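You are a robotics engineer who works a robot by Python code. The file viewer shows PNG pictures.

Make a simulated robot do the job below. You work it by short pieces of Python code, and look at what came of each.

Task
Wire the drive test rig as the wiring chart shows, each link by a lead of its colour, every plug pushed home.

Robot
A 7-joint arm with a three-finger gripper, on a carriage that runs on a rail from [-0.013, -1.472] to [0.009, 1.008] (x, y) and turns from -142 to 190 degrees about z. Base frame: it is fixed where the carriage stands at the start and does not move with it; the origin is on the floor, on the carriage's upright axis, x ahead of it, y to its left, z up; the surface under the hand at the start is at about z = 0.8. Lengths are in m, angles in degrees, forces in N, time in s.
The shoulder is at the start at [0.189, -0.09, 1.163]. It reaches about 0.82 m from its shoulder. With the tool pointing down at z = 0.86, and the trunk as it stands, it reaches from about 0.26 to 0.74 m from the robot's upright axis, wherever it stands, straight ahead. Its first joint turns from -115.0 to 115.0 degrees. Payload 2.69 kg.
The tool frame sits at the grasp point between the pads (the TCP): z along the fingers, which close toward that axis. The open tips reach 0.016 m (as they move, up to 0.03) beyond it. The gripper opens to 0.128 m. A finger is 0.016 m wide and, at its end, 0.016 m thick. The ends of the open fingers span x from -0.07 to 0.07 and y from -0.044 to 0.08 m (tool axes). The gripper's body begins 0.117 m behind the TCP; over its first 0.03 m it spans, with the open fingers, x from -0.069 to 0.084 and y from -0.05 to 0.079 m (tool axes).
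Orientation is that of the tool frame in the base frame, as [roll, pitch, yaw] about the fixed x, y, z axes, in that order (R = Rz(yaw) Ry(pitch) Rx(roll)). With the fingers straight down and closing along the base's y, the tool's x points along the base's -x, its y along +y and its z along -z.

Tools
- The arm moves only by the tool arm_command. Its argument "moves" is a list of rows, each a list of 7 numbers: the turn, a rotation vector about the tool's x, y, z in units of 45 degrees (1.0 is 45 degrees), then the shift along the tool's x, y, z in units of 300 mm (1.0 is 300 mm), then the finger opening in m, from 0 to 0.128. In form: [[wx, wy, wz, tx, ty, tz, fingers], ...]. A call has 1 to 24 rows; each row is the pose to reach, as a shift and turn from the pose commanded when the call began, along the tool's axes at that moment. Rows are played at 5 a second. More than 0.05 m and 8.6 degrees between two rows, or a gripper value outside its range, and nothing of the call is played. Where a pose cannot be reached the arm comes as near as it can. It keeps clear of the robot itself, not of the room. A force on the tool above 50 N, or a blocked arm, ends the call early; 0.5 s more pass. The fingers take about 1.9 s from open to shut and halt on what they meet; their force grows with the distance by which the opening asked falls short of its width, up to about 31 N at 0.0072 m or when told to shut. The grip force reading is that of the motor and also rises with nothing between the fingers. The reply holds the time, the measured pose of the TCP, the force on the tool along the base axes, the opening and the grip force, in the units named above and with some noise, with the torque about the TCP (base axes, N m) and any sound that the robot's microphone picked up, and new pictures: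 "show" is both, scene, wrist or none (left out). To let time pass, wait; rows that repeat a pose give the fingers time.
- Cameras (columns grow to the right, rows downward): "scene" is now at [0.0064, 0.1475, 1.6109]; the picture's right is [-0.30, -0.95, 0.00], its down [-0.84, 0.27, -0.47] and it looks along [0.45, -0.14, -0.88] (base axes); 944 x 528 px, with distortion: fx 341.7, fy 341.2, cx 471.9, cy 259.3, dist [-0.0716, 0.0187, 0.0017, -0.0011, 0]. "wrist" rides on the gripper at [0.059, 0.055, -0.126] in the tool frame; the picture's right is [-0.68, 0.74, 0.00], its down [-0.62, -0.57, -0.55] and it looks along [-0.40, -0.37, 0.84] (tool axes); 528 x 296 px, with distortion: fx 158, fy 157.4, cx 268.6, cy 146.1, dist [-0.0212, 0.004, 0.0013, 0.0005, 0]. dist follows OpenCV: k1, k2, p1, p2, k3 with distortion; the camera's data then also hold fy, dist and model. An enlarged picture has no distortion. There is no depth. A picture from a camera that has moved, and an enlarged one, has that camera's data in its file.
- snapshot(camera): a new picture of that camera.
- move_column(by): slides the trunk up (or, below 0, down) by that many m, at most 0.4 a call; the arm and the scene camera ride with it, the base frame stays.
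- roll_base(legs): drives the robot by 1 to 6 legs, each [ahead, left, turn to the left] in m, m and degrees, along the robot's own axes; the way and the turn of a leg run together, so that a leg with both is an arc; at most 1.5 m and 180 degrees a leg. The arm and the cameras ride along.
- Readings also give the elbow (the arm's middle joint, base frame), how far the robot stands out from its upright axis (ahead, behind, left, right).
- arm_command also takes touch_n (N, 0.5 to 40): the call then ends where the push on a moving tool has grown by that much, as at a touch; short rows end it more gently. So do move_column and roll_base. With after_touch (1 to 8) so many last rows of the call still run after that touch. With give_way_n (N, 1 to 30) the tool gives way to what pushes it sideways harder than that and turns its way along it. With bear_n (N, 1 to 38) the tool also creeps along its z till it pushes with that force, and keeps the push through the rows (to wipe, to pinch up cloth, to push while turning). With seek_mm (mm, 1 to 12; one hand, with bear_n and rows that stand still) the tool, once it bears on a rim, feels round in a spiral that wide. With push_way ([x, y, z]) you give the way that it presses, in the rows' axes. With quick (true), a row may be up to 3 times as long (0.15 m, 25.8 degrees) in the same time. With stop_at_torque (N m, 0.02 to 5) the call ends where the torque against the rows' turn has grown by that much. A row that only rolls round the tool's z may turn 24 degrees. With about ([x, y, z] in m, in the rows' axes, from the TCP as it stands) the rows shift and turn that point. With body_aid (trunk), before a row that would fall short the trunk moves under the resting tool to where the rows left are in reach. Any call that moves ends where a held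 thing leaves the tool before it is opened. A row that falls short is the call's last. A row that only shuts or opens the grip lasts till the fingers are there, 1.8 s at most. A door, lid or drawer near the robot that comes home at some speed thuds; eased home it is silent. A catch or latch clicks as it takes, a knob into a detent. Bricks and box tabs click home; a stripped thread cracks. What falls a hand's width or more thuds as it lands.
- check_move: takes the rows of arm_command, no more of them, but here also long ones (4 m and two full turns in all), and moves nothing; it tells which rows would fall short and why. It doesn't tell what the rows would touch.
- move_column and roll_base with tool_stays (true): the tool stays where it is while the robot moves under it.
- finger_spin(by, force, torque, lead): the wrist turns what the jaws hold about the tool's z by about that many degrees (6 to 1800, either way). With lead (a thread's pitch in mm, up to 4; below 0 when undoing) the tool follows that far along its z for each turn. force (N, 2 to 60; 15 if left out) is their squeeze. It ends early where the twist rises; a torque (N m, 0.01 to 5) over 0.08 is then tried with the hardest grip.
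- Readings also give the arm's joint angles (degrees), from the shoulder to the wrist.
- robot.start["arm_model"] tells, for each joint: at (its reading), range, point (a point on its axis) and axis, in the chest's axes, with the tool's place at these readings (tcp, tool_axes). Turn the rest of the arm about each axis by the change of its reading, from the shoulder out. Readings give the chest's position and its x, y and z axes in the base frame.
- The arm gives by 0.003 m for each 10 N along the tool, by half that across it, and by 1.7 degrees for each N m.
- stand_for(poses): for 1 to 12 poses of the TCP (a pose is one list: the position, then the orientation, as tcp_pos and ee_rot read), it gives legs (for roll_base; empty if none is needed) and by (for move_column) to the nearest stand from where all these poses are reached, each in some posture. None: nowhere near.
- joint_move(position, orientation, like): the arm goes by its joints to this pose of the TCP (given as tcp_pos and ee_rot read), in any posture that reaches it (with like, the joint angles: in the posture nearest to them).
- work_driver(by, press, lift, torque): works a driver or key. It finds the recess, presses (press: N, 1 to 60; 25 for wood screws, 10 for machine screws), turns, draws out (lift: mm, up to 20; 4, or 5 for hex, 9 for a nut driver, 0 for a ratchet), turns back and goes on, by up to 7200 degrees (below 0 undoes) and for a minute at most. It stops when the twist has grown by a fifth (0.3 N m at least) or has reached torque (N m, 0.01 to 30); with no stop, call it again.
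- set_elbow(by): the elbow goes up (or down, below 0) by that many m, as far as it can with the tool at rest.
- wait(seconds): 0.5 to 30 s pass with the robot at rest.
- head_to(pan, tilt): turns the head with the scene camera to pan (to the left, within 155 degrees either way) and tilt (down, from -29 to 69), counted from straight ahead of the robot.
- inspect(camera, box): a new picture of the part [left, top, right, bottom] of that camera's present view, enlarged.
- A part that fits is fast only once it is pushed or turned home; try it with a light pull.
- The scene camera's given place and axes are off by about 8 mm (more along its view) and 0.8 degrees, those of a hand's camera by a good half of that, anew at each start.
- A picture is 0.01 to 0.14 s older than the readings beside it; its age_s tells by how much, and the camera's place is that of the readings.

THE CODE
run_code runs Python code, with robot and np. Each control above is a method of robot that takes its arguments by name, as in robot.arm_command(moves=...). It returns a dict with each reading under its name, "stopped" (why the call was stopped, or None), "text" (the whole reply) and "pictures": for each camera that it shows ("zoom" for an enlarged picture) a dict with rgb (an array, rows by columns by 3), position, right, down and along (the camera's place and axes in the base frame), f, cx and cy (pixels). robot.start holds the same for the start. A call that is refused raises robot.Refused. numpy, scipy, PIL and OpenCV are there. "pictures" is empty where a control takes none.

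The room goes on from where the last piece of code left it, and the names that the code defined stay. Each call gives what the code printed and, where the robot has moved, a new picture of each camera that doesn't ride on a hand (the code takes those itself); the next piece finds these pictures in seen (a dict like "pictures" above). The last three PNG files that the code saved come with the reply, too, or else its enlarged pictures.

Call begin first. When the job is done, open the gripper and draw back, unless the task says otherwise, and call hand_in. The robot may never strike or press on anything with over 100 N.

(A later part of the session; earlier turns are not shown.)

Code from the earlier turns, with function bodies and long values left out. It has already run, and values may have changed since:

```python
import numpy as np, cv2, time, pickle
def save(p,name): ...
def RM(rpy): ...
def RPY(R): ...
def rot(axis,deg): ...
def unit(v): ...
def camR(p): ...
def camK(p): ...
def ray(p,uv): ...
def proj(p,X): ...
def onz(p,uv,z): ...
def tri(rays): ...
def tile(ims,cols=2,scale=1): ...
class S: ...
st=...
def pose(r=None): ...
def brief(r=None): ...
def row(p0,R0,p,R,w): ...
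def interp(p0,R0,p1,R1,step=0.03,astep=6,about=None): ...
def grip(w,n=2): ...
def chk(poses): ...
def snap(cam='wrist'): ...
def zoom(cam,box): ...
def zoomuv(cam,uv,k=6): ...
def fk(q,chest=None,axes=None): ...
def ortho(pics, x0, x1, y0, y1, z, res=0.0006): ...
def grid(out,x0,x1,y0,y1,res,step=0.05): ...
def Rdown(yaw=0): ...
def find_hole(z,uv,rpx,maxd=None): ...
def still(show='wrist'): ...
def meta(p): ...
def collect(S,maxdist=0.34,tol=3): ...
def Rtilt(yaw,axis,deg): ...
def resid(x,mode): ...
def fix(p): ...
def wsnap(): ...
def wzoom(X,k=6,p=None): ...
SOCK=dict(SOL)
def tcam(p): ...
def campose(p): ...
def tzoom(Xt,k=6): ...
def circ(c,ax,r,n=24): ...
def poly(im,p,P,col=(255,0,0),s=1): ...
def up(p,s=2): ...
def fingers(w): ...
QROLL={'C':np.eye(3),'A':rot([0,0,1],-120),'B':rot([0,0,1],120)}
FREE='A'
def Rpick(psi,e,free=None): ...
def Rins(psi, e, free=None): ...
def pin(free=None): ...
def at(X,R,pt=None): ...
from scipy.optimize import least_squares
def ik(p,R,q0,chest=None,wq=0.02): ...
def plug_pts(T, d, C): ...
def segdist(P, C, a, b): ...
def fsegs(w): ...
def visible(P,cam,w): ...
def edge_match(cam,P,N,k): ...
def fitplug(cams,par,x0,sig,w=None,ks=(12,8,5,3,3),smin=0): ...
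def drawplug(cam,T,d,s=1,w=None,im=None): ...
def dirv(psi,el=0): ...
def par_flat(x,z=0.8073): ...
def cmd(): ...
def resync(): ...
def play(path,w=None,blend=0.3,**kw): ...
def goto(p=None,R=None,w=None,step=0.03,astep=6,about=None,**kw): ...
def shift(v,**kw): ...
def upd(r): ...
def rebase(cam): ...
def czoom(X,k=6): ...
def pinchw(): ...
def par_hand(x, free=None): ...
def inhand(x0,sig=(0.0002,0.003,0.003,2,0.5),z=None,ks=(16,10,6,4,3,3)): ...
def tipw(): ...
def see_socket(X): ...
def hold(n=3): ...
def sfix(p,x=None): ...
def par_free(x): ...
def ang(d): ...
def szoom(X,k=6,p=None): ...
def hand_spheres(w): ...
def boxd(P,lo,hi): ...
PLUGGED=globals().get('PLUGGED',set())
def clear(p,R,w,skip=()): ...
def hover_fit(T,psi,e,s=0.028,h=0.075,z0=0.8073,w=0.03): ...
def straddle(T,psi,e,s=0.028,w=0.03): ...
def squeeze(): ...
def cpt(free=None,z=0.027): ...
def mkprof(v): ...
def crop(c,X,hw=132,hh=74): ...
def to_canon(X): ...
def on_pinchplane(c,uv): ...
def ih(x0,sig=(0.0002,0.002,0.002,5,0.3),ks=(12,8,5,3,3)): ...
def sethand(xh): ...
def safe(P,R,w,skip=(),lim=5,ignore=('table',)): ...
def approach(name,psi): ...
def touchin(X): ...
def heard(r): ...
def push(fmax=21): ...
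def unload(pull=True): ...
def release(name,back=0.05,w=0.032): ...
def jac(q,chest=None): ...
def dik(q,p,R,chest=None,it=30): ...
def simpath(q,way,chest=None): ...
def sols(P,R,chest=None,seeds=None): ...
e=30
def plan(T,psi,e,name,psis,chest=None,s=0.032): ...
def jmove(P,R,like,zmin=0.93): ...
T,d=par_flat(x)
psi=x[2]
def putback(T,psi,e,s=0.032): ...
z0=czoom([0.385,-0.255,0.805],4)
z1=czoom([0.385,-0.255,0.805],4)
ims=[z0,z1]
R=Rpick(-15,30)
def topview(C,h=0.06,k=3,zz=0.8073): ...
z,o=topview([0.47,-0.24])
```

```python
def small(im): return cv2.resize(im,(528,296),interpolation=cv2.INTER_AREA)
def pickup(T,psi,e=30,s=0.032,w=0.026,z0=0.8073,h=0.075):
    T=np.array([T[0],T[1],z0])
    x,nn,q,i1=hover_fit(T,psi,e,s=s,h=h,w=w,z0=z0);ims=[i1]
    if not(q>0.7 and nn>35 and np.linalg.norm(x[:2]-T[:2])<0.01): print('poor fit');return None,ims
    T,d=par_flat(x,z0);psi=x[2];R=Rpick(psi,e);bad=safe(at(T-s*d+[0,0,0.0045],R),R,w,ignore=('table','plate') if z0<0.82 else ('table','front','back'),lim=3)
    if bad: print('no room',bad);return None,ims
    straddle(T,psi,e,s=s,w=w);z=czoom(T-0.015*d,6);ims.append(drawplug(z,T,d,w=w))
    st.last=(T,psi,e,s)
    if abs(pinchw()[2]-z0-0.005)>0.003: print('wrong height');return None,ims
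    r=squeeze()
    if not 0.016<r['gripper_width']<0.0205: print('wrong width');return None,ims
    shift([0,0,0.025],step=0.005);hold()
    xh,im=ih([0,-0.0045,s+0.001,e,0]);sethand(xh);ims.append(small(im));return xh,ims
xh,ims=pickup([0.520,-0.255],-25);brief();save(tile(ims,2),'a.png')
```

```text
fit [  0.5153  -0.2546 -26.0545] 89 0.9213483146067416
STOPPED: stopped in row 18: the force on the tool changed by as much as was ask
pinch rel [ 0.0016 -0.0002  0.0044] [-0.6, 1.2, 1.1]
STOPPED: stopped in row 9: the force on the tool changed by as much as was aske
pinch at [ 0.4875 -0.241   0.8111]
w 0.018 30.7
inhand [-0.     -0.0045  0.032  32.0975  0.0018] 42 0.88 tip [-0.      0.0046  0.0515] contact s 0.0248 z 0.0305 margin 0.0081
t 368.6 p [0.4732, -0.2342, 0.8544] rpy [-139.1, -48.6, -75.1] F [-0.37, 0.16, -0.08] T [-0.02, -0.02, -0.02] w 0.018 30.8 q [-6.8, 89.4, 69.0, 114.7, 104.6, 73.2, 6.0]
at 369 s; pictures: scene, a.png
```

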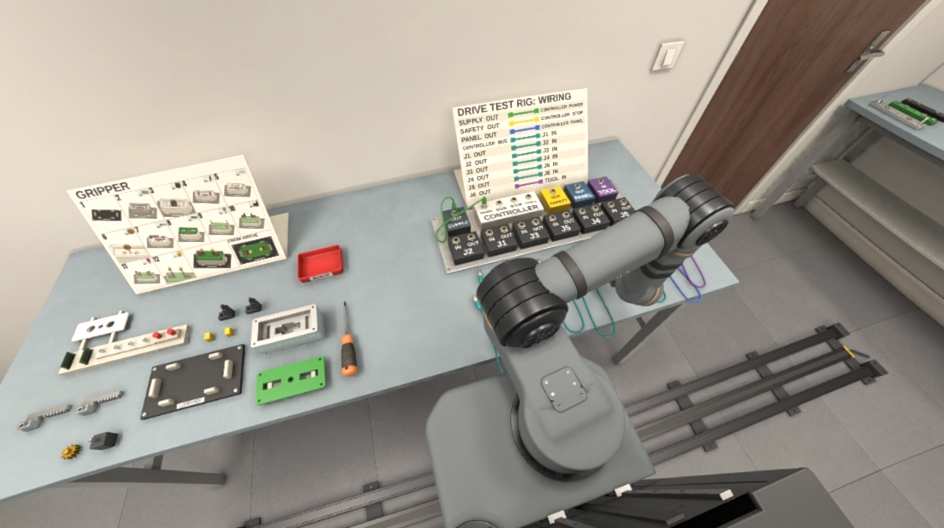

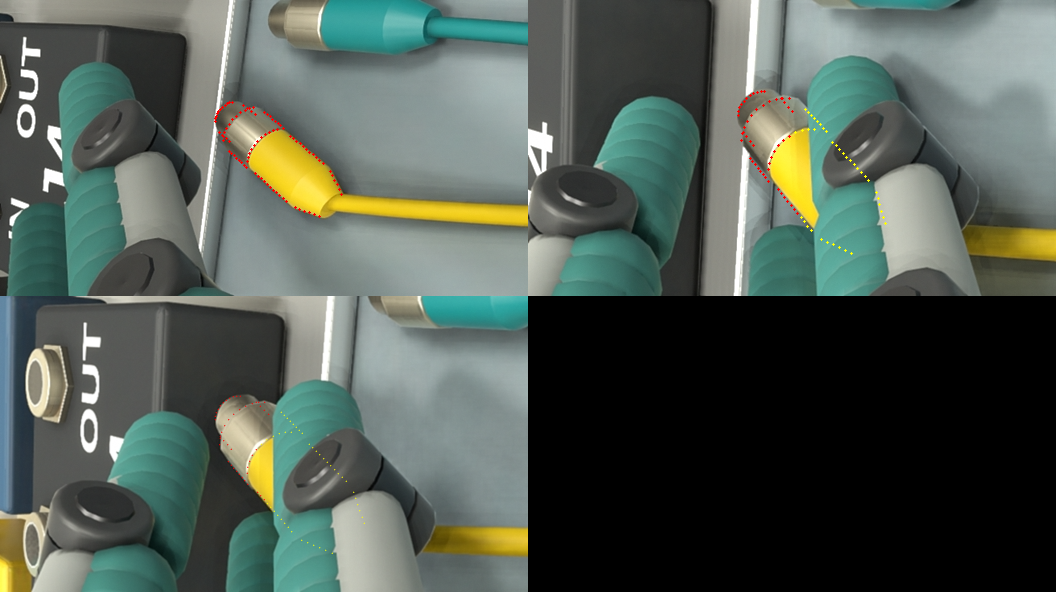

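```python
def Rmid(psi): return Rins(psi,0)
def run(way,step=0.015,astep=5,shots=None):
    c=chk(way)
    if 'every row' not in c['text']: print(c['text'][:400]);return False
    for P,R in way:
        r=goto(P,R,about=st.tip,step=step,astep=astep)
        if r['stopped']: return False
        if shots is not None: hold(2);shots.append(snap())
    return True
def wp(X,R): return (at(X,R,st.tip),R)
tgt=SOCK['SAFETY'];R2=Rins(105,st.e)
way=[wp([0.51,-0.24,0.87],Rpick(0,65)),wp([0.53,-0.22,0.87],Rins(60,12)),wp([0.60,-0.19,0.87],R2),wp(tgt+[0,0,0.025],R2)]
print([safe(P,R,0.018) for P,R in way],chk(way+[wp(tgt-[0,0,0.015],R2)])['text'])
sh=[];ok=run(way,shots=sh);brief();save(tile(sh,2),'a.png');save(szoom([0.58,-0.15,0.84],4),'b.png')
```

```text
[{}, {}, {}, {}] every row is in reach
t 380.4 p [0.6903, -0.1402, 0.9194] rpy [162.6, 27.4, 70.7] F [-0.2, -0.19, -0.37] T [0.0, 0.03, -0.02] w 0.018 31.1 q [11.8, 2.8, 56.0, 77.6, -58.8, 45.7, 113.6]
at 380 s; pictures: scene, a.png, b.png
```

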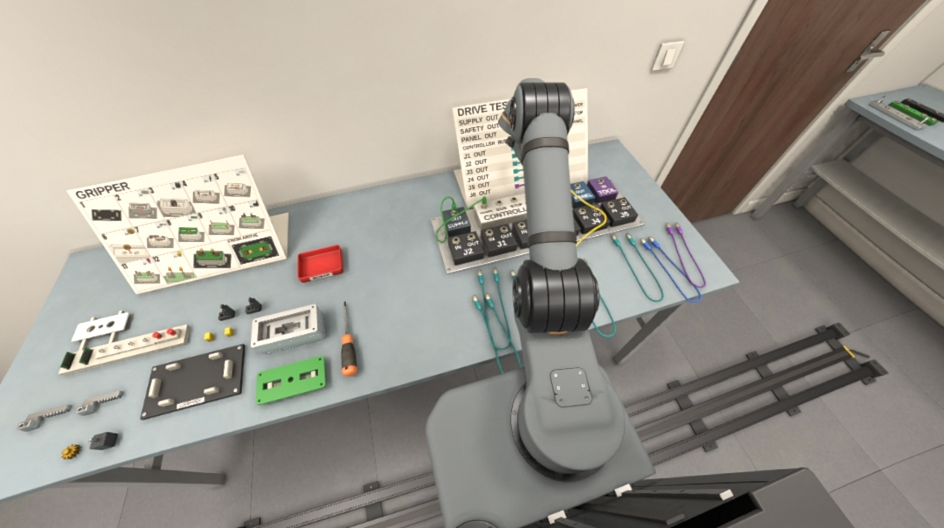

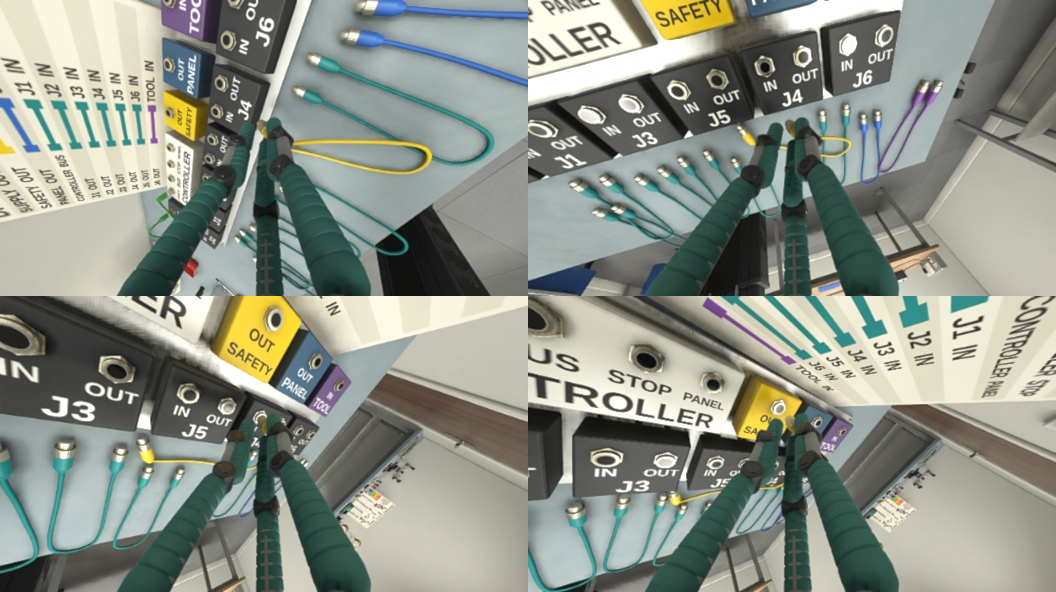

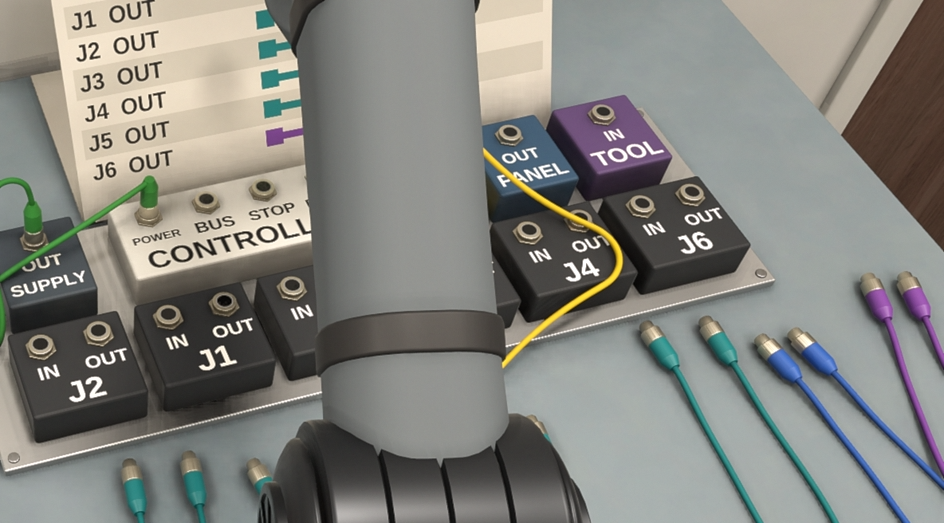

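```python
def seat(name,psi,tol=0.003):
    xh,im0=ih(st.xh,ks=(6,4,3,3))
    if np.linalg.norm(par_hand(xh)[0]-st.tip)>0.003 or abs(xh[3]-st.e)>5: print('plug moved in hand?');return False,[small(im0)]
    X,im=approach(name,psi);ims=[im]
    if X is None or np.linalg.norm(X-SOCK[name])>0.005: print('socket not seen');return False,ims
    return finish(name,X,ims)
def finish(name,X,ims):
    ims.append(touchin(X))
    if not 0.843<tipw()[2]<0.8478: print('not in mouth?');return False,ims
    if not push(): ims.append(czoom(tipw(),6));return False,ims
    if not unload(): ims.append(czoom(tipw(),6));return False,ims
    PLUGGED.add(name);ims.append(release(name));return True,ims
ok,ims=seat('SAFETY',105);brief();print(ok)
if ok:
    shift([-0.03,0.03,0.04]);upd(robot.wait(seconds=2));ims.append(snap())
save(tile(ims,2),'a.png')
```

```text
inhand [-0.     -0.0057  0.0327 34.0154  1.707 ] 42 0.74 tip [0.001  0.005  0.0523] contact s 0.0243 z 0.0322 margin 0.0080
socket seen None nominal [ 0.6957 -0.1628  0.8482]
socket not seen
t 381.5 p [0.6882, -0.1395, 0.9089] rpy [162.6, 27.4, 70.7] F [0.08, -0.24, -0.27] T [0.03, 0.01, -0.01] w 0.018 31.0 q [11.7, 3.0, 57.2, 77.5, -59.6, 44.7, 115.2]
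False
at 382 s; pictures: scene, a.png
```

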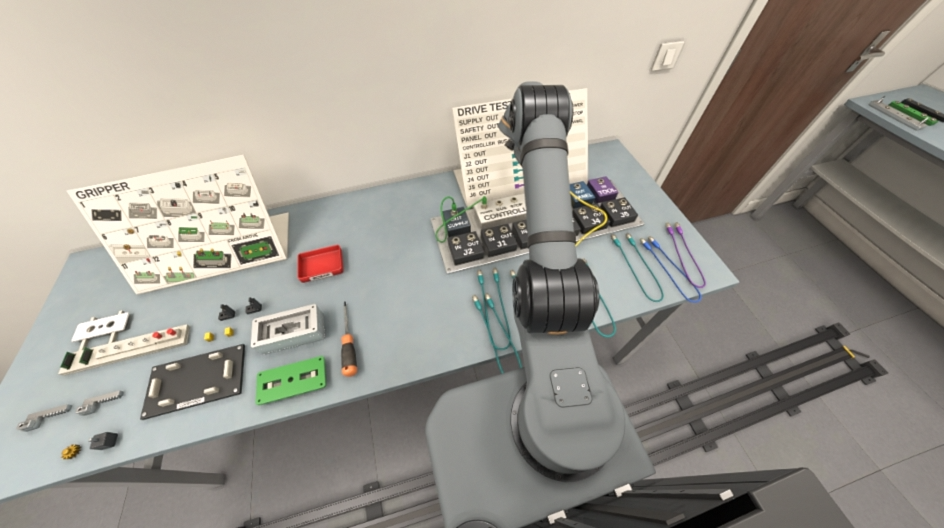

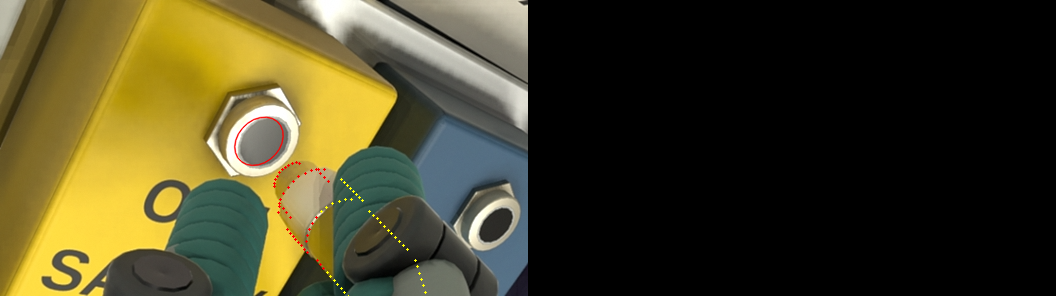

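```python
def fit_socket(z,X,w):
    t=np.linspace(0,2*np.pi,40,endpoint=False);N=np.stack([np.cos(t),np.sin(t),0*t],1);N2=np.vstack([N,N]);best=None
    rad=np.r_[np.full(40,0.0059),np.full(40,0.0085)][:,None]
    for dx,dy in [(0,0)]+[(0.002*np.cos(a),0.002*np.sin(a)) for a in np.arange(6)*np.pi/3]:
        c=np.array([X[0]+dx,X[1]+dy,0.848])
        for k in (6,4,3,2.5):
            P=c+rad*N2;uv,n,g=edge_match(z,P,N2,k);ok=(g>6)&visible(P,z,w)
            if ok.sum()<20: break
            f=lambda x:((proj(z,np.array([x[0],x[1],0.848])+rad*N2)-uv)*n).sum(1)[ok]
            s=least_squares(f,c[:2],loss='cauchy',f_scale=1,x_scale=0.001);c[:2]=s.x
        else:
            sc=np.sum(np.abs(s.fun)<1.3)
            if best is None or sc>best[0]: best=(sc,c.copy(),ok.sum())
    return best
def see_socket(X):
    z=czoom(np.array(X)+[0,0,0.004],6);dd=(X-z['position'])@z['along'];rp=z['f']*0.0058/dd
    b=find_hole(z,proj(z,X),rp,1.2*rp);f=fit_socket(z,X,st.r['gripper_width'])
    A=onz(z,b[1],0.848) if b else None
    print('hole',A,'rim',f)
    if A is not None: return A,z
    return (f[1] if f and f[0]>=42 else None),z
X,z=see_socket(SOCK['SAFETY']);im=up(z,1)
if X is not None:
    for rr in (0.0059,0.0085): poly(im,z,circ(X,[0,0,1],rr))
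    ok,ims=finish('SAFETY',X,[im]);print(ok)
    if ok: shift([-0.03,0.03,0.04]);upd(robot.wait(seconds=2));ims.append(snap())
else: ims=[im]
save(tile(ims,2),'a.png')
```

```text
hole None rim (np.int64(80), array([ 0.696 , -0.1641,  0.848 ]), np.int64(80))
STOPPED: stopped in row 9: the force on the tool changed by as much as was aske
touch tip [ 0.6955 -0.1624  0.8451] [0.2, -0.9, 0.5]
SOUND heard: snap
push True -2.9/2.3 -3.1/3.6 -3.0/4.1 -2.3/5.6 -2.7/7.2 -3.6/8.5 -3.9/10.5 -4.1/11.3 -8.6/8.4 -9.9/9.1 -10.2/10.9 -10.2/13.2 [-1.28  0.15 13.19]
unload -10.2/11.6 -10.2/6.7 -10.3/2.6 -10.3/2.9 -10.2/0.5 -10.3/-1.8 -10.2/-4.6
True
at 404 s; pictures: scene, a.png
```

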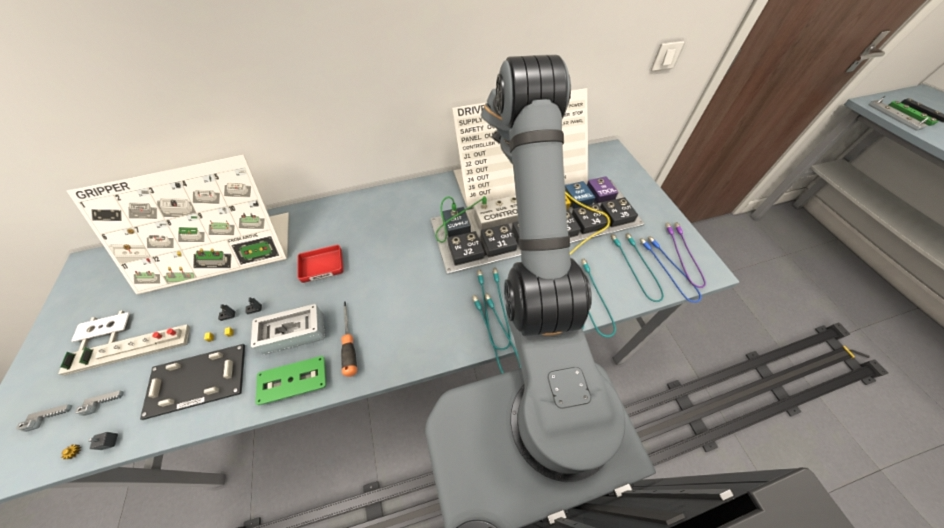

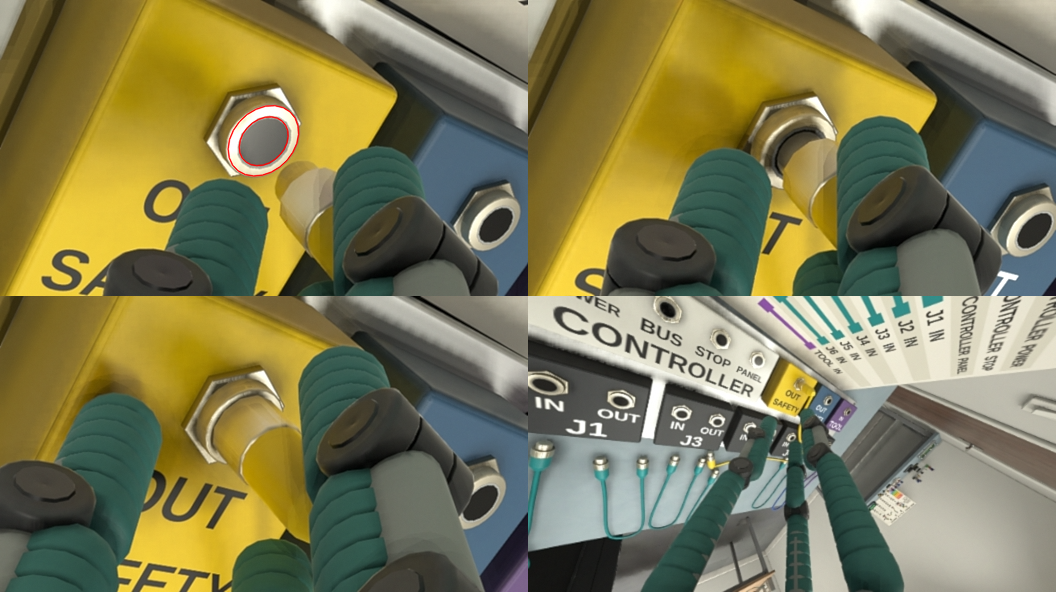

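```python
R=Rins(90,5);P=np.array([0.47,-0.13,0.95]);print(chk([(P,R)])['text'])
goto(P,R,w=0.026);upd(robot.wait(seconds=1.5));brief()
z,o=topview([0.49,-0.11],0.07,3)
save(np.hstack([z['rgb'],o[:296]]),'a.png');save(up(snap()),'b.png')
```

```text
every row is in reach
t 407.1 p [0.4704, -0.132, 0.9511] rpy [177.6, 4.4, 59.8] F [0.04, 0.18, -0.13] T [-0.01, 0.0, 0.05] w 0.0257 0.1 q [28.1, 6.0, 27.4, 116.8, -17.7, 38.5, 82.2]
at 407 s; pictures: scene, a.png, b.png
```

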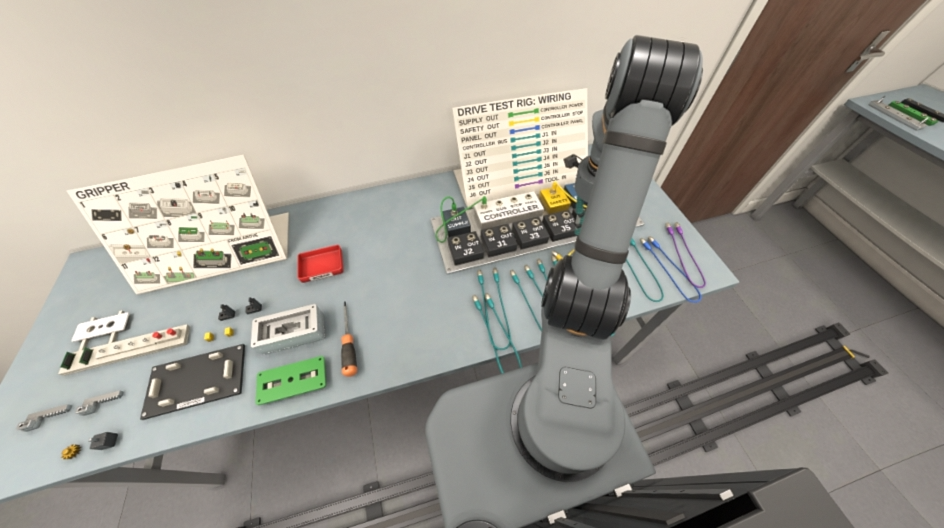

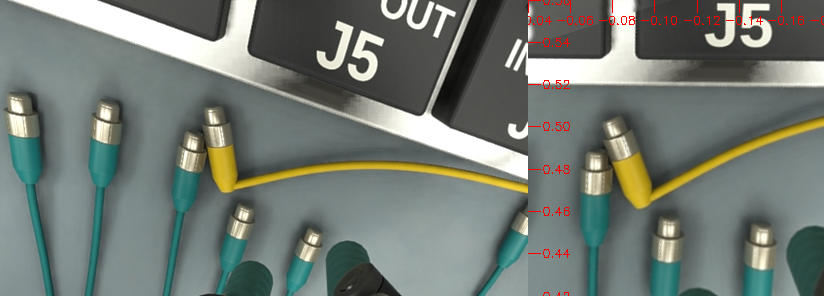

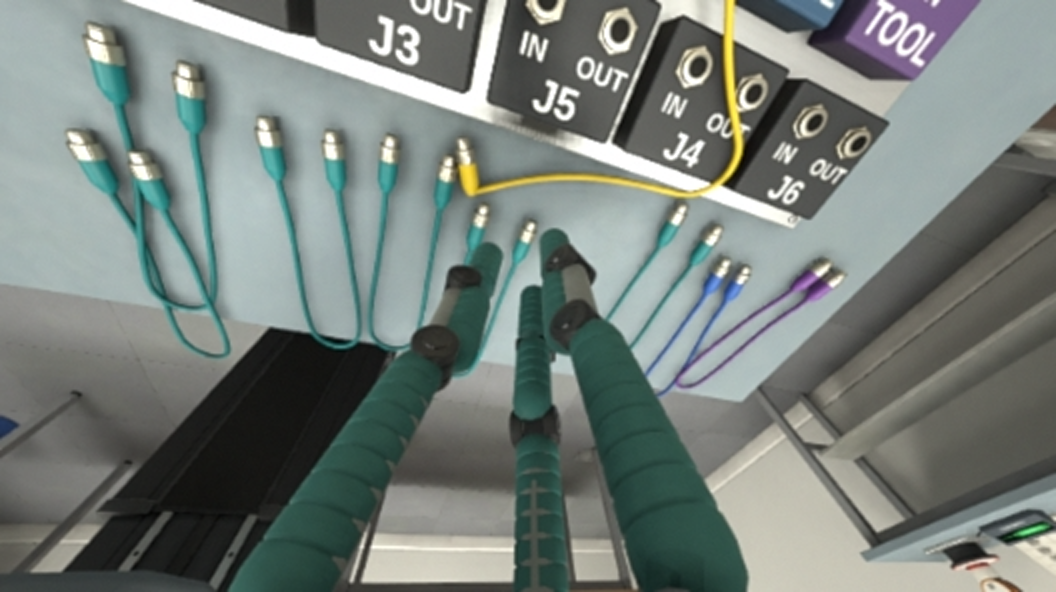

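```python
R=Rins(90,0);P=np.array([0.31,-0.045,0.88]);c=chk([(P,R),(P+[0,0,-0.05],R),(P+[-0.075,0,-0.05],R)]);print(c['text'])
if 'every row' in c['text']:
    goto(P,R,w=0.003);hold(2);brief()
    z,o=topview([0.31,-0.045],0.07,2.5,0.8025);save(np.hstack([z['rgb'],o[:296]]),'a.png')
```

```text
every row is in reach
t 409.8 p [0.3098, -0.0466, 0.88] rpy [-179.9, 0.2, 59.8] F [0.27, -0.1, 0.1] T [0.01, 0.01, 0.05] w 0.0036 0.0 q [0.1, 64.8, 29.3, 147.8, -4.4, 3.3, 57.7]
at 410 s; pictures: scene, a.png
```

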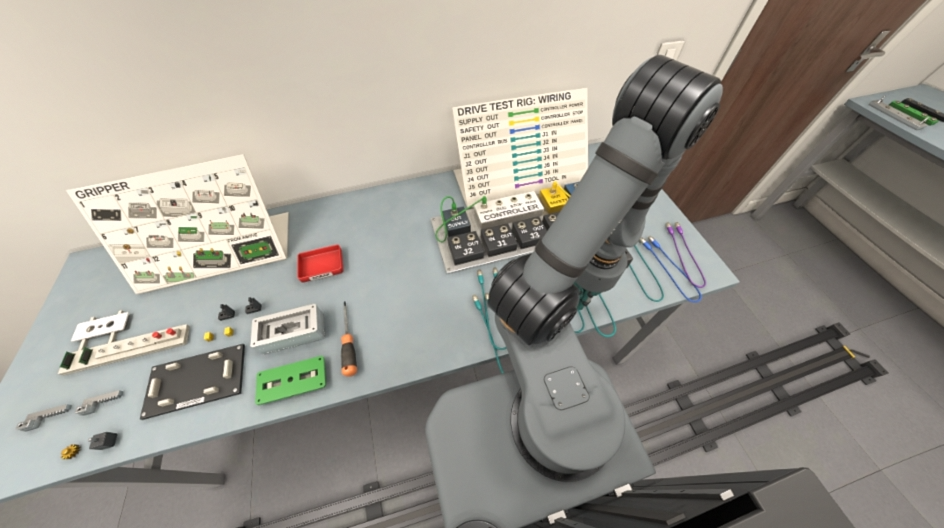

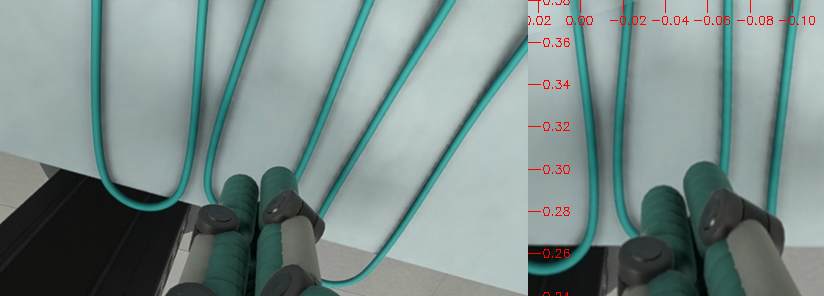

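```python
goto([0.305,-0.044,0.84],step=0.01);shift([0,0,-0.016],step=0.001,touch_n=2.5,blend=0);brief()
if st.cp[2]<0.832:
    shift([0,0,0.0008],blend=0)
    shift([-0.04,0,0],step=0.005,touch_n=5,blend=0);shift([-0.03,0,-0.002],step=0.005,touch_n=5,blend=0);brief()
    shift([0.004,0,0.03],step=0.005)
    R=Rins(90,5);P=np.array([0.47,-0.13,0.95]);goto([0.3,-0.09,0.92]);goto(P,R,w=0.026);upd(robot.wait(seconds=1.5));brief()
z,o=topview([0.48,-0.09],0.07,3)
save(np.hstack([z['rgb'],o[:296]]),'a.png')
```

```text
STOPPED: stopped in row 16: the force on the tool changed by as much as was ask
t 415.0 p [0.3036, -0.0432, 0.8267] rpy [-179.9, 0.2, 59.9] F [0.5, -1.0, -0.3] T [0.01, -0.01, 0.04] w 0.0036 0.0 q [-20.0, 88.8, 44.2, 134.2, -6.6, 1.8, 56.6]
t 419.4 p [0.2347, -0.0442, 0.8264] rpy [180.0, 0.2, 59.9] F [0.2, 1.3, 0.6] T [-0.01, -0.02, 0.03] w 0.0036 0.0 q [-24.1, 107.3, 44.3, 135.3, -14.4, 0.4, 50.7]
t 425.5 p [0.4699, -0.129, 0.952] rpy [177.5, 4.2, 60.1] F [0.02, -0.14, -0.2] T [0.03, -0.01, 0.01] w 0.0258 0.0 q [-0.6, 46.3, 31.8, 107.0, -16.8, 43.9, 66.6]
at 425 s; pictures: scene, a.png
```

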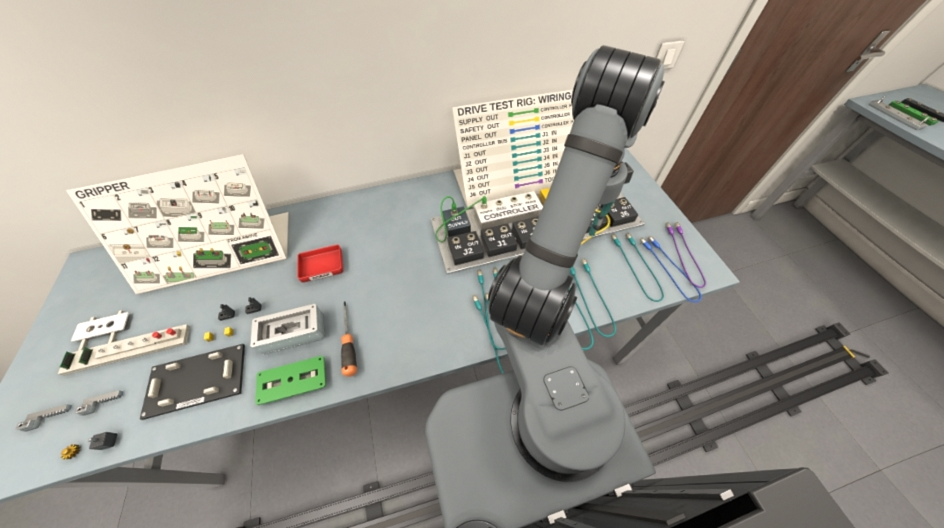

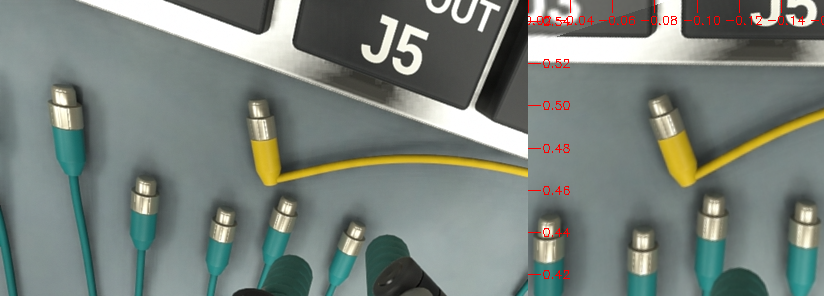

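```python
def to_hover(T,psi,e=30,s=0.032,h=0.13,w=0.026):
    R=Rpick(psi,e);T=np.array([T[0],T[1],T[2] if len(T)>2 else 0.8073]);P=at(T-s*dirv(psi),R)
    c=chk([(P+[0,0,h],R),(P,R)])
    if 'every row' not in c['text']: print(c['text'][:400]);return False
    goto(P+[0,0,h],R,w=w,astep=7);brief();return True
ims=[np.zeros((8,8,3))]
if to_hover([0.505,-0.080],20,32):
    xh,ims=pickup([0.505,-0.080],20,e=32,s=0.031);brief()
save(tile(ims,2),'a.png')
```

```text
t 428.6 p [0.461, -0.0958, 0.9582] rpy [-141.2, -47.4, -27.7] F [0.2, -0.8, 0.0] T [0.0, 0.03, 0.02] w 0.0258 0.0 q [12.1, 73.2, 46.2, 126.3, 50.7, 71.0, 18.7]
fit [ 0.5042 -0.0815 20.4494] 83 0.963855421686747
STOPPED: stopped in row 19: the force on the tool changed by as much as was ask
pinch rel [-0.0002 -0.0004  0.0044] [-0.7, 0.3, 1.2]
STOPPED: stopped in row 6: the force on the tool changed by as much as was aske
pinch at [ 0.476  -0.0938  0.8116]
w 0.0186 31.4
inhand [ 0.     -0.0109  0.0361 38.8585  4.7361] 38 0.55 tip [0.003  0.0055 0.0568] contact s 0.0225 z 0.0393 margin 0.0095
t 441.9 p [0.4636, -0.0967, 0.8559] rpy [-141.2, -47.3, -27.2] F [0.14, -0.22, -0.46] T [0.02, 0.01, 0.01] w 0.0186 31.2 q [11.7, 73.4, 67.0, 116.0, 57.8, 67.3, 8.1]
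at 442 s; pictures: scene, a.png
```

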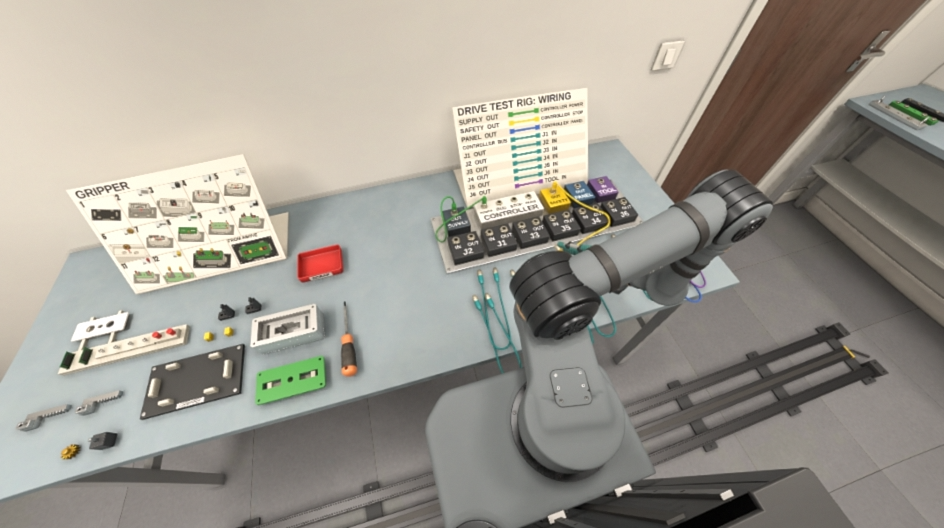

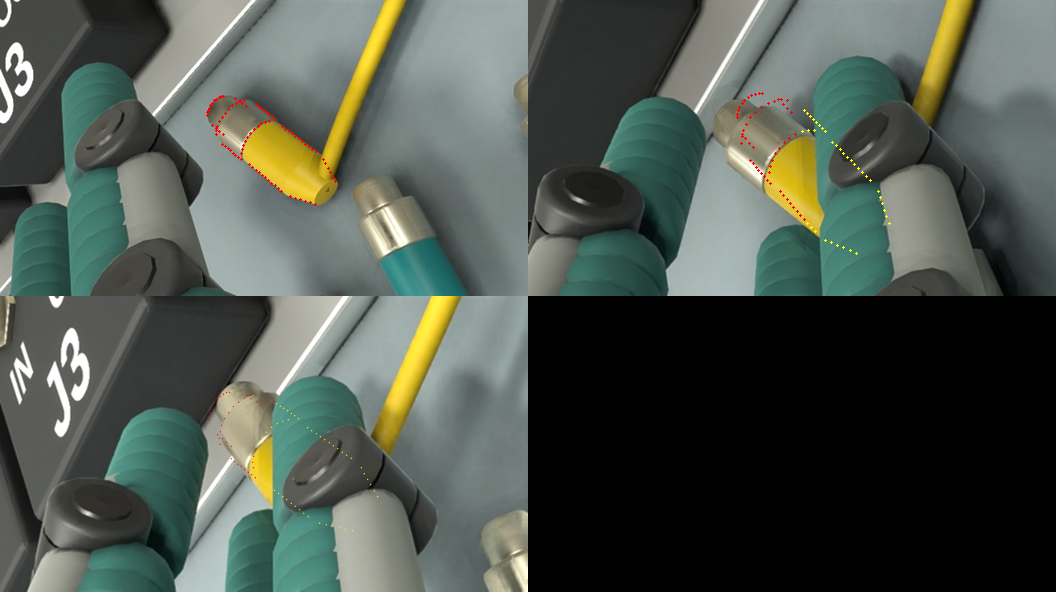

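```python
def ih2(x0,des=(0,-6,6,12),dls=(0,-10,10),sig=(0.0003,0.002,0.002,6,6),ks=(10,7,5,3,3)):
    z=tzoom(par_hand(x0)[0]-0.014*par_hand(x0)[1],6);res=[]
    for de in des:
        for dl in dls:
            xx=np.array(x0,float);xx[3]+=de;xx[4]+=dl;o=inhand(xx,sig=sig,z=dict(z),ks=ks);res.append(o)
    res.sort(key=lambda o:-o[1]*o[2])
    for o in res[:4]: print(o[0],o[1],round(o[2],2),par_hand(o[0])[0]@QROLL[FREE])
    return res[0][0],res[0][3]
xh,im=ih2([0,-0.0045,0.032,32,0]);save(im,'a.png')
```

```text
[-0.     -0.0077  0.0336 36.5557  2.4715] 38 0.68 [0.0014 0.0052 0.0536]
[ 0.0001 -0.0038  0.0303 32.8646 -9.9901] 35 0.66 [-0.0052  0.0045  0.0491]
[ 0.0001 -0.0038  0.0304 32.5848 -9.528 ] 36 0.64 [-0.005   0.0043  0.0493]
[ 0.     -0.011   0.0364 38.2945  4.7556] 36 0.61 [0.003  0.0052 0.0573]
at 442 s; pictures: a.png
```

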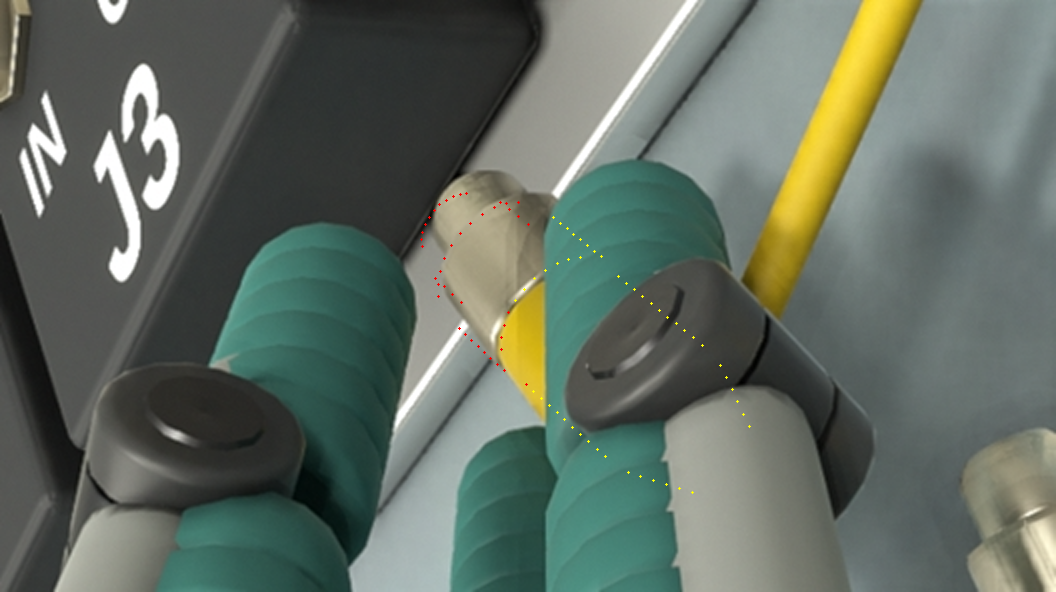

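```python
sethand([0,-0.0045,0.032,32,0])
way=[wp([0.51,-0.08,0.875],Rpick(10,70)),wp([0.53,-0.04,0.89],Rins(-60,10)),wp([0.56,-0.02,0.89],Rins(-100,30))]
print([safe(P,R,0.018) for P,R in way]);ok=run(way);hold(4);brief()
ZS=szoom(tipw()+[0,0,0.015],6);ZC=crop(ZS,tipw()+[0,0,0.02]);ZW=czoom(tipw()+[0,0,0.012],6)
save(tile([up(ZC,4),up(ZW)],1),'a.png')
```

```text
[{}, {}, {}]
would fall short: row 2, 3 (row 2: joint 4, 7 at its end (1 is at the shoulder); short by 0.01 m and 10.0 degrees; another posture of the arm reaches the last pose; with body_aid the robot looks for a place from which the rows are in reach)
t 442.8 p [0.4636, -0.0967, 0.8558] rpy [-141.2, -47.3, -27.2] F [-0.13, -0.03, -0.08] T [-0.01, 0.0, 0.01] w 0.0186 31.1 q [11.7, 73.4, 67.0, 116.0, 57.8, 67.3, 8.1]
at 443 s; pictures: scene, a.png
```

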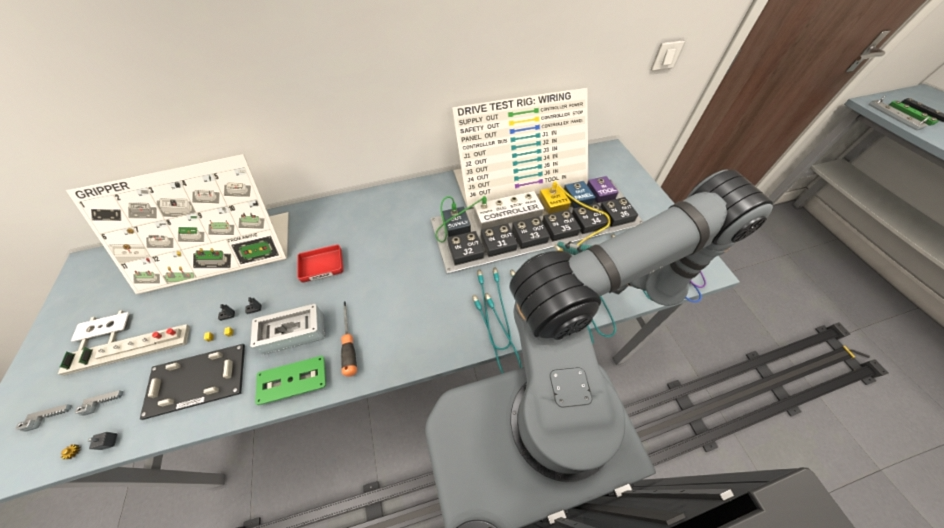

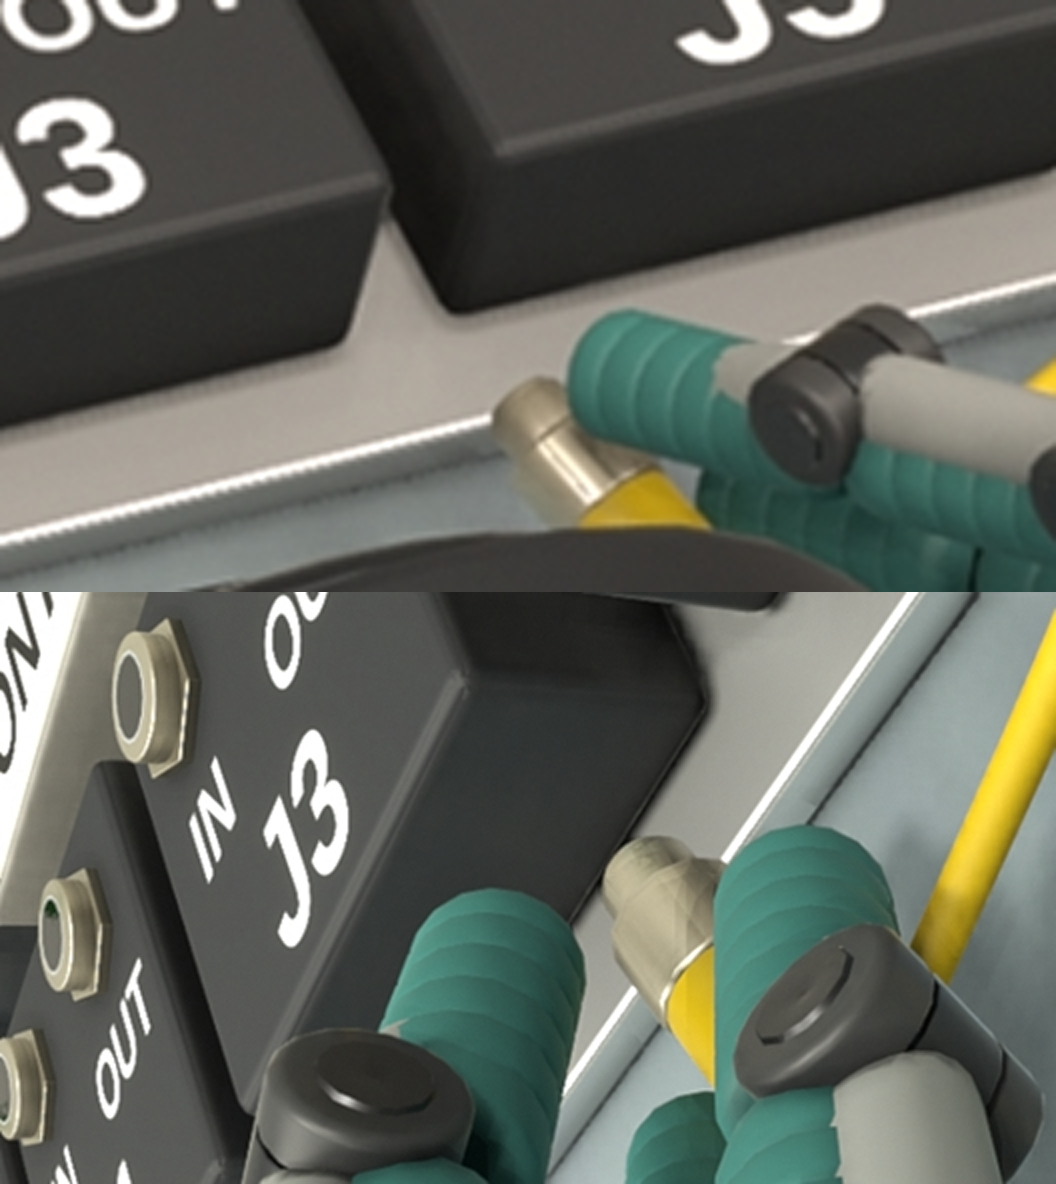

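```python
def nolab(c): return {k:v for k,v in c.items() if k!='lab'}
def fit2(ZW,ZC,x0,off,nstart=14,seed=0):
    # hand-frame plug pose from a wrist view and a scene view (scene offset free)
    rng=np.random.default_rng(seed);w=st.r['gripper_width'];res=[];ZW=nolab(ZW);ZC=nolab(ZC)
    sig=np.array([0.0004,0.003,0.003,8,8,6,6])
    for it in range(nstart):
        x=np.r_[x0,off]+(rng.normal(size=7)*[0,0.001,0.001,3,4,1,1] if it else 0);xp=np.r_[x0,off]
        def geo(x):
            T,d=par_hand(x[:5]);c2=dict(ZC);c2['cx']=ZC['cx']+x[5];c2['cy']=ZC['cy']+x[6];return st.cp+st.cR@T,st.cR@d,c2
        for k in (7,5,3,2.5,2.5):
            T,d,c2=geo(x);M=[]
            for j,c in enumerate((ZW,c2)):
                P,N,S_=plug_pts(T,d,np.array(c['position']));uv,n,g=edge_match(c,P,N,k if j==0 else max(2,k*0.6))
                if j==1: ZC['lab']=c['lab']
                Pt=(P-st.cp)@st.cR;Ct=(np.array(c['position'])-st.cp)@st.cR;v=np.ones(len(P),bool)
                for a,b,r in fsegs(w): v&=segdist(Pt,Ct,a,b)>r
                M.append((uv,n,v&(g>3),np.sqrt(np.minimum(g,15)/15)))
            def f(x):
                T,d,c2=geo(x);out=[(x-xp)/sig]
                for c,(uv,n,ok,wt) in zip((ZW,c2),M):
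                    P,_,_=plug_pts(T,d,np.array(c['position']));out.append((((proj(c,P)-uv)*n).sum(1)*wt)[ok])
                return np.concatenate(out)
            s=least_squares(f,x,loss='cauchy',f_scale=max(0.7,k/4),x_scale=sig);x=s.x
        r=s.fun[7:];res.append((np.sum(np.exp(-r**2/0.8)),len(r),x))
    res.sort(key=lambda o:-o[0])
    for o in res[:4]: print(round(o[0],1),o[1],o[2],par_hand(o[2][:5])[0]@QROLL[FREE])
    x=res[0][2];T,d,c2=geo(x)
    return x[:5],tile([drawplug(c2,T,d,2),drawplug(ZW,T,d,1,w)],2)
x0=np.array([0,-0.004,0.031,31,-9]);T,d=par_hand(x0)
off=np.array([622/4,494/4])-proj(ZC,st.cp+st.cR@(T-0.0193*d));print(off)
xh,im=fit2(ZW,ZC,x0,off);save(cv2.resize(im,None,fx=1.5,fy=1.5),'a.png')
```

```text
[-2.2185 -1.9107]
79.1 95 [-0.     -0.0039  0.0307 32.8305 -6.5112 -2.9755  1.5055] [-0.0035  0.0047  0.0497]
64.9 91 [-0.     -0.004   0.0308 31.8189 -8.0379 -3.1461  1.2813] [-0.0043  0.0041  0.0501]
64.5 91 [ 0.     -0.0041  0.0309 31.8202 -7.8051 -3.1642  1.2815] [-0.0042  0.004   0.0502]
62.1 100 [ 0.     -0.0068  0.033  36.6471  0.0112  4.2799  1.0164] [0.     0.0056 0.0525]
at 443 s; pictures: a.png
```

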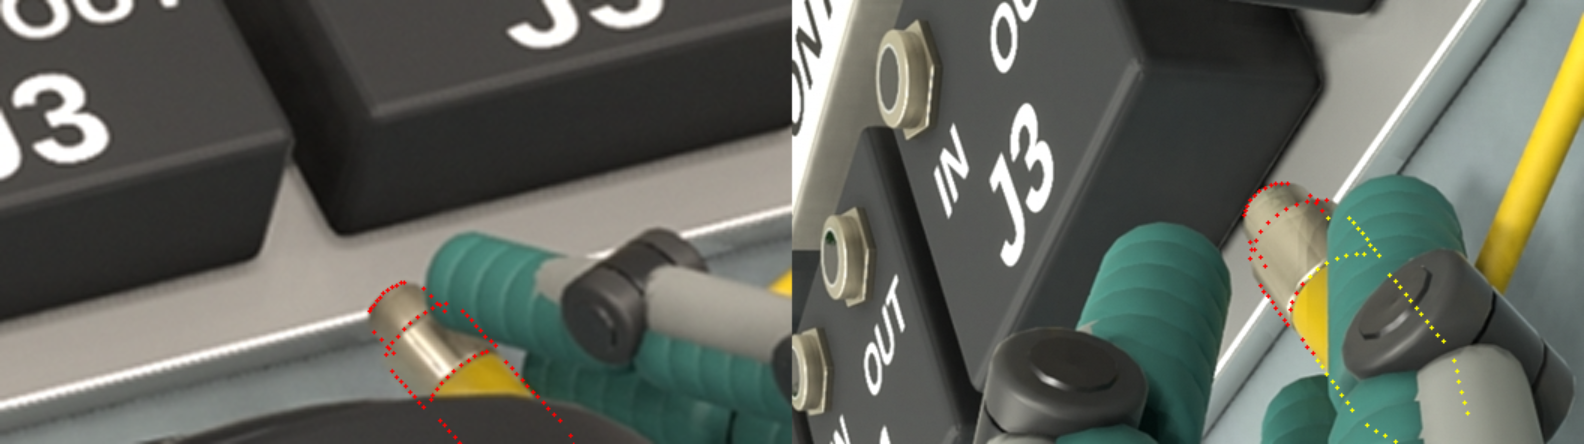

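```python
def Rplug(psi):
    R=Rins(psi,st.e);d=R@st.dir;ax=np.cross(d,[0,0,-1.]);s=np.linalg.norm(ax)
    return R if s<1e-6 else rot(ax,np.degrees(np.arcsin(s)))@R
def approach(name,psi):
    tgt=SOCK[name];R=Rplug(psi)
    goto(at(tgt+[0,0,0.016],R,st.tip),R,about=st.tip,step=0.012,astep=5);hold(2)
    X,z=see_socket(tgt)
    im=up(z,1);poly(im,z,circ(tgt if X is None else X,[0,0,1],0.0058));drawplug(z,tipw(),st.cR@st.dir,1,st.r['gripper_width'],im)
    return X,im
def seat(name,psi):
    X,im=approach(name,psi);ims=[im]
    x,n,q,im0=inhand(st.xh,sig=(0.0002,0.001,0.001,1.5,1.5),ks=(5,3,3));dv=np.linalg.norm(par_hand(x)[0]-st.tip);print('recheck',x,n,round(q,2),round(dv,4))
    if dv>0.002 or q<0.6: print('plug moved in hand?');return False,ims+[small(im0)]
    if X is None or np.linalg.norm(X-SOCK[name])>0.005: print('socket not seen');return False,ims
    return finish(name,X,ims)
sethand(xh);tgt=SOCK['STOP'];R2=Rplug(125)
way=[wp([0.51,-0.08,0.875],Rpick(30,65)),wp([0.55,-0.05,0.89],Rins(80,12)),wp([0.63,-0.03,0.895],R2),wp(tgt+[0,0,0.03],R2)]
print([safe(P,R,0.018) for P,R in way],clear(*wp(tgt-[0,0,0.008],R2),0.032),chk(way+[wp(tgt-[0,0,0.015],R2)])['text'])
ims=[np.zeros((8,8,3))]
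if run(way):
    ok,ims=seat('STOP',125);print(ok)
    if ok: shift([-0.03,0.02,0.04]);upd(robot.wait(seconds=2));ims.append(snap())
brief();save(tile(ims,2),'a.png')
```

```text
[{}, {}, {}, {}] {'back': (5, 0)} every row is in reach
goto off by 0.0053 0.5
hole [ 0.6995 -0.0322  0.848 ] rim (np.int64(78), array([ 0.6992, -0.0323,  0.848 ]), np.int64(80))
recheck [-0.     -0.0039  0.0302 32.7537 -4.9834] 38 0.89 0.001
STOPPED: stopped in row 10: the force on the tool changed by as much as was ask
touch tip [ 0.6987 -0.0329  0.8467] [-0.7, -0.8, -0.3]
SOUND heard: snap
push True -1.4/1.6 -1.5/3.7 -1.8/5.2 -2.9/6.9 -3.5/8.0 -3.5/8.5 -4.2/10.1 -4.2/11.1 -8.4/8.6 -8.5/11.1 -8.6/12.7 [-1.15 -0.72 12.65]
unload -8.6/8.8 -8.5/4.4 -8.5/4.0 -8.6/3.4 -8.5/1.5 -8.6/-0.2 -8.6/-3.2
True
t 475.6 p [0.6436, 0.0306, 0.9669] rpy [168.4, 31.2, 93.6] F [0.04, -0.09, -0.02] T [-0.01, 0.02, 0.01] w 0.0321 0.0 q [-20.2, 25.6, 37.1, 105.8, -69.0, 38.4, 117.3]
at 476 s; pictures: scene, a.png
```

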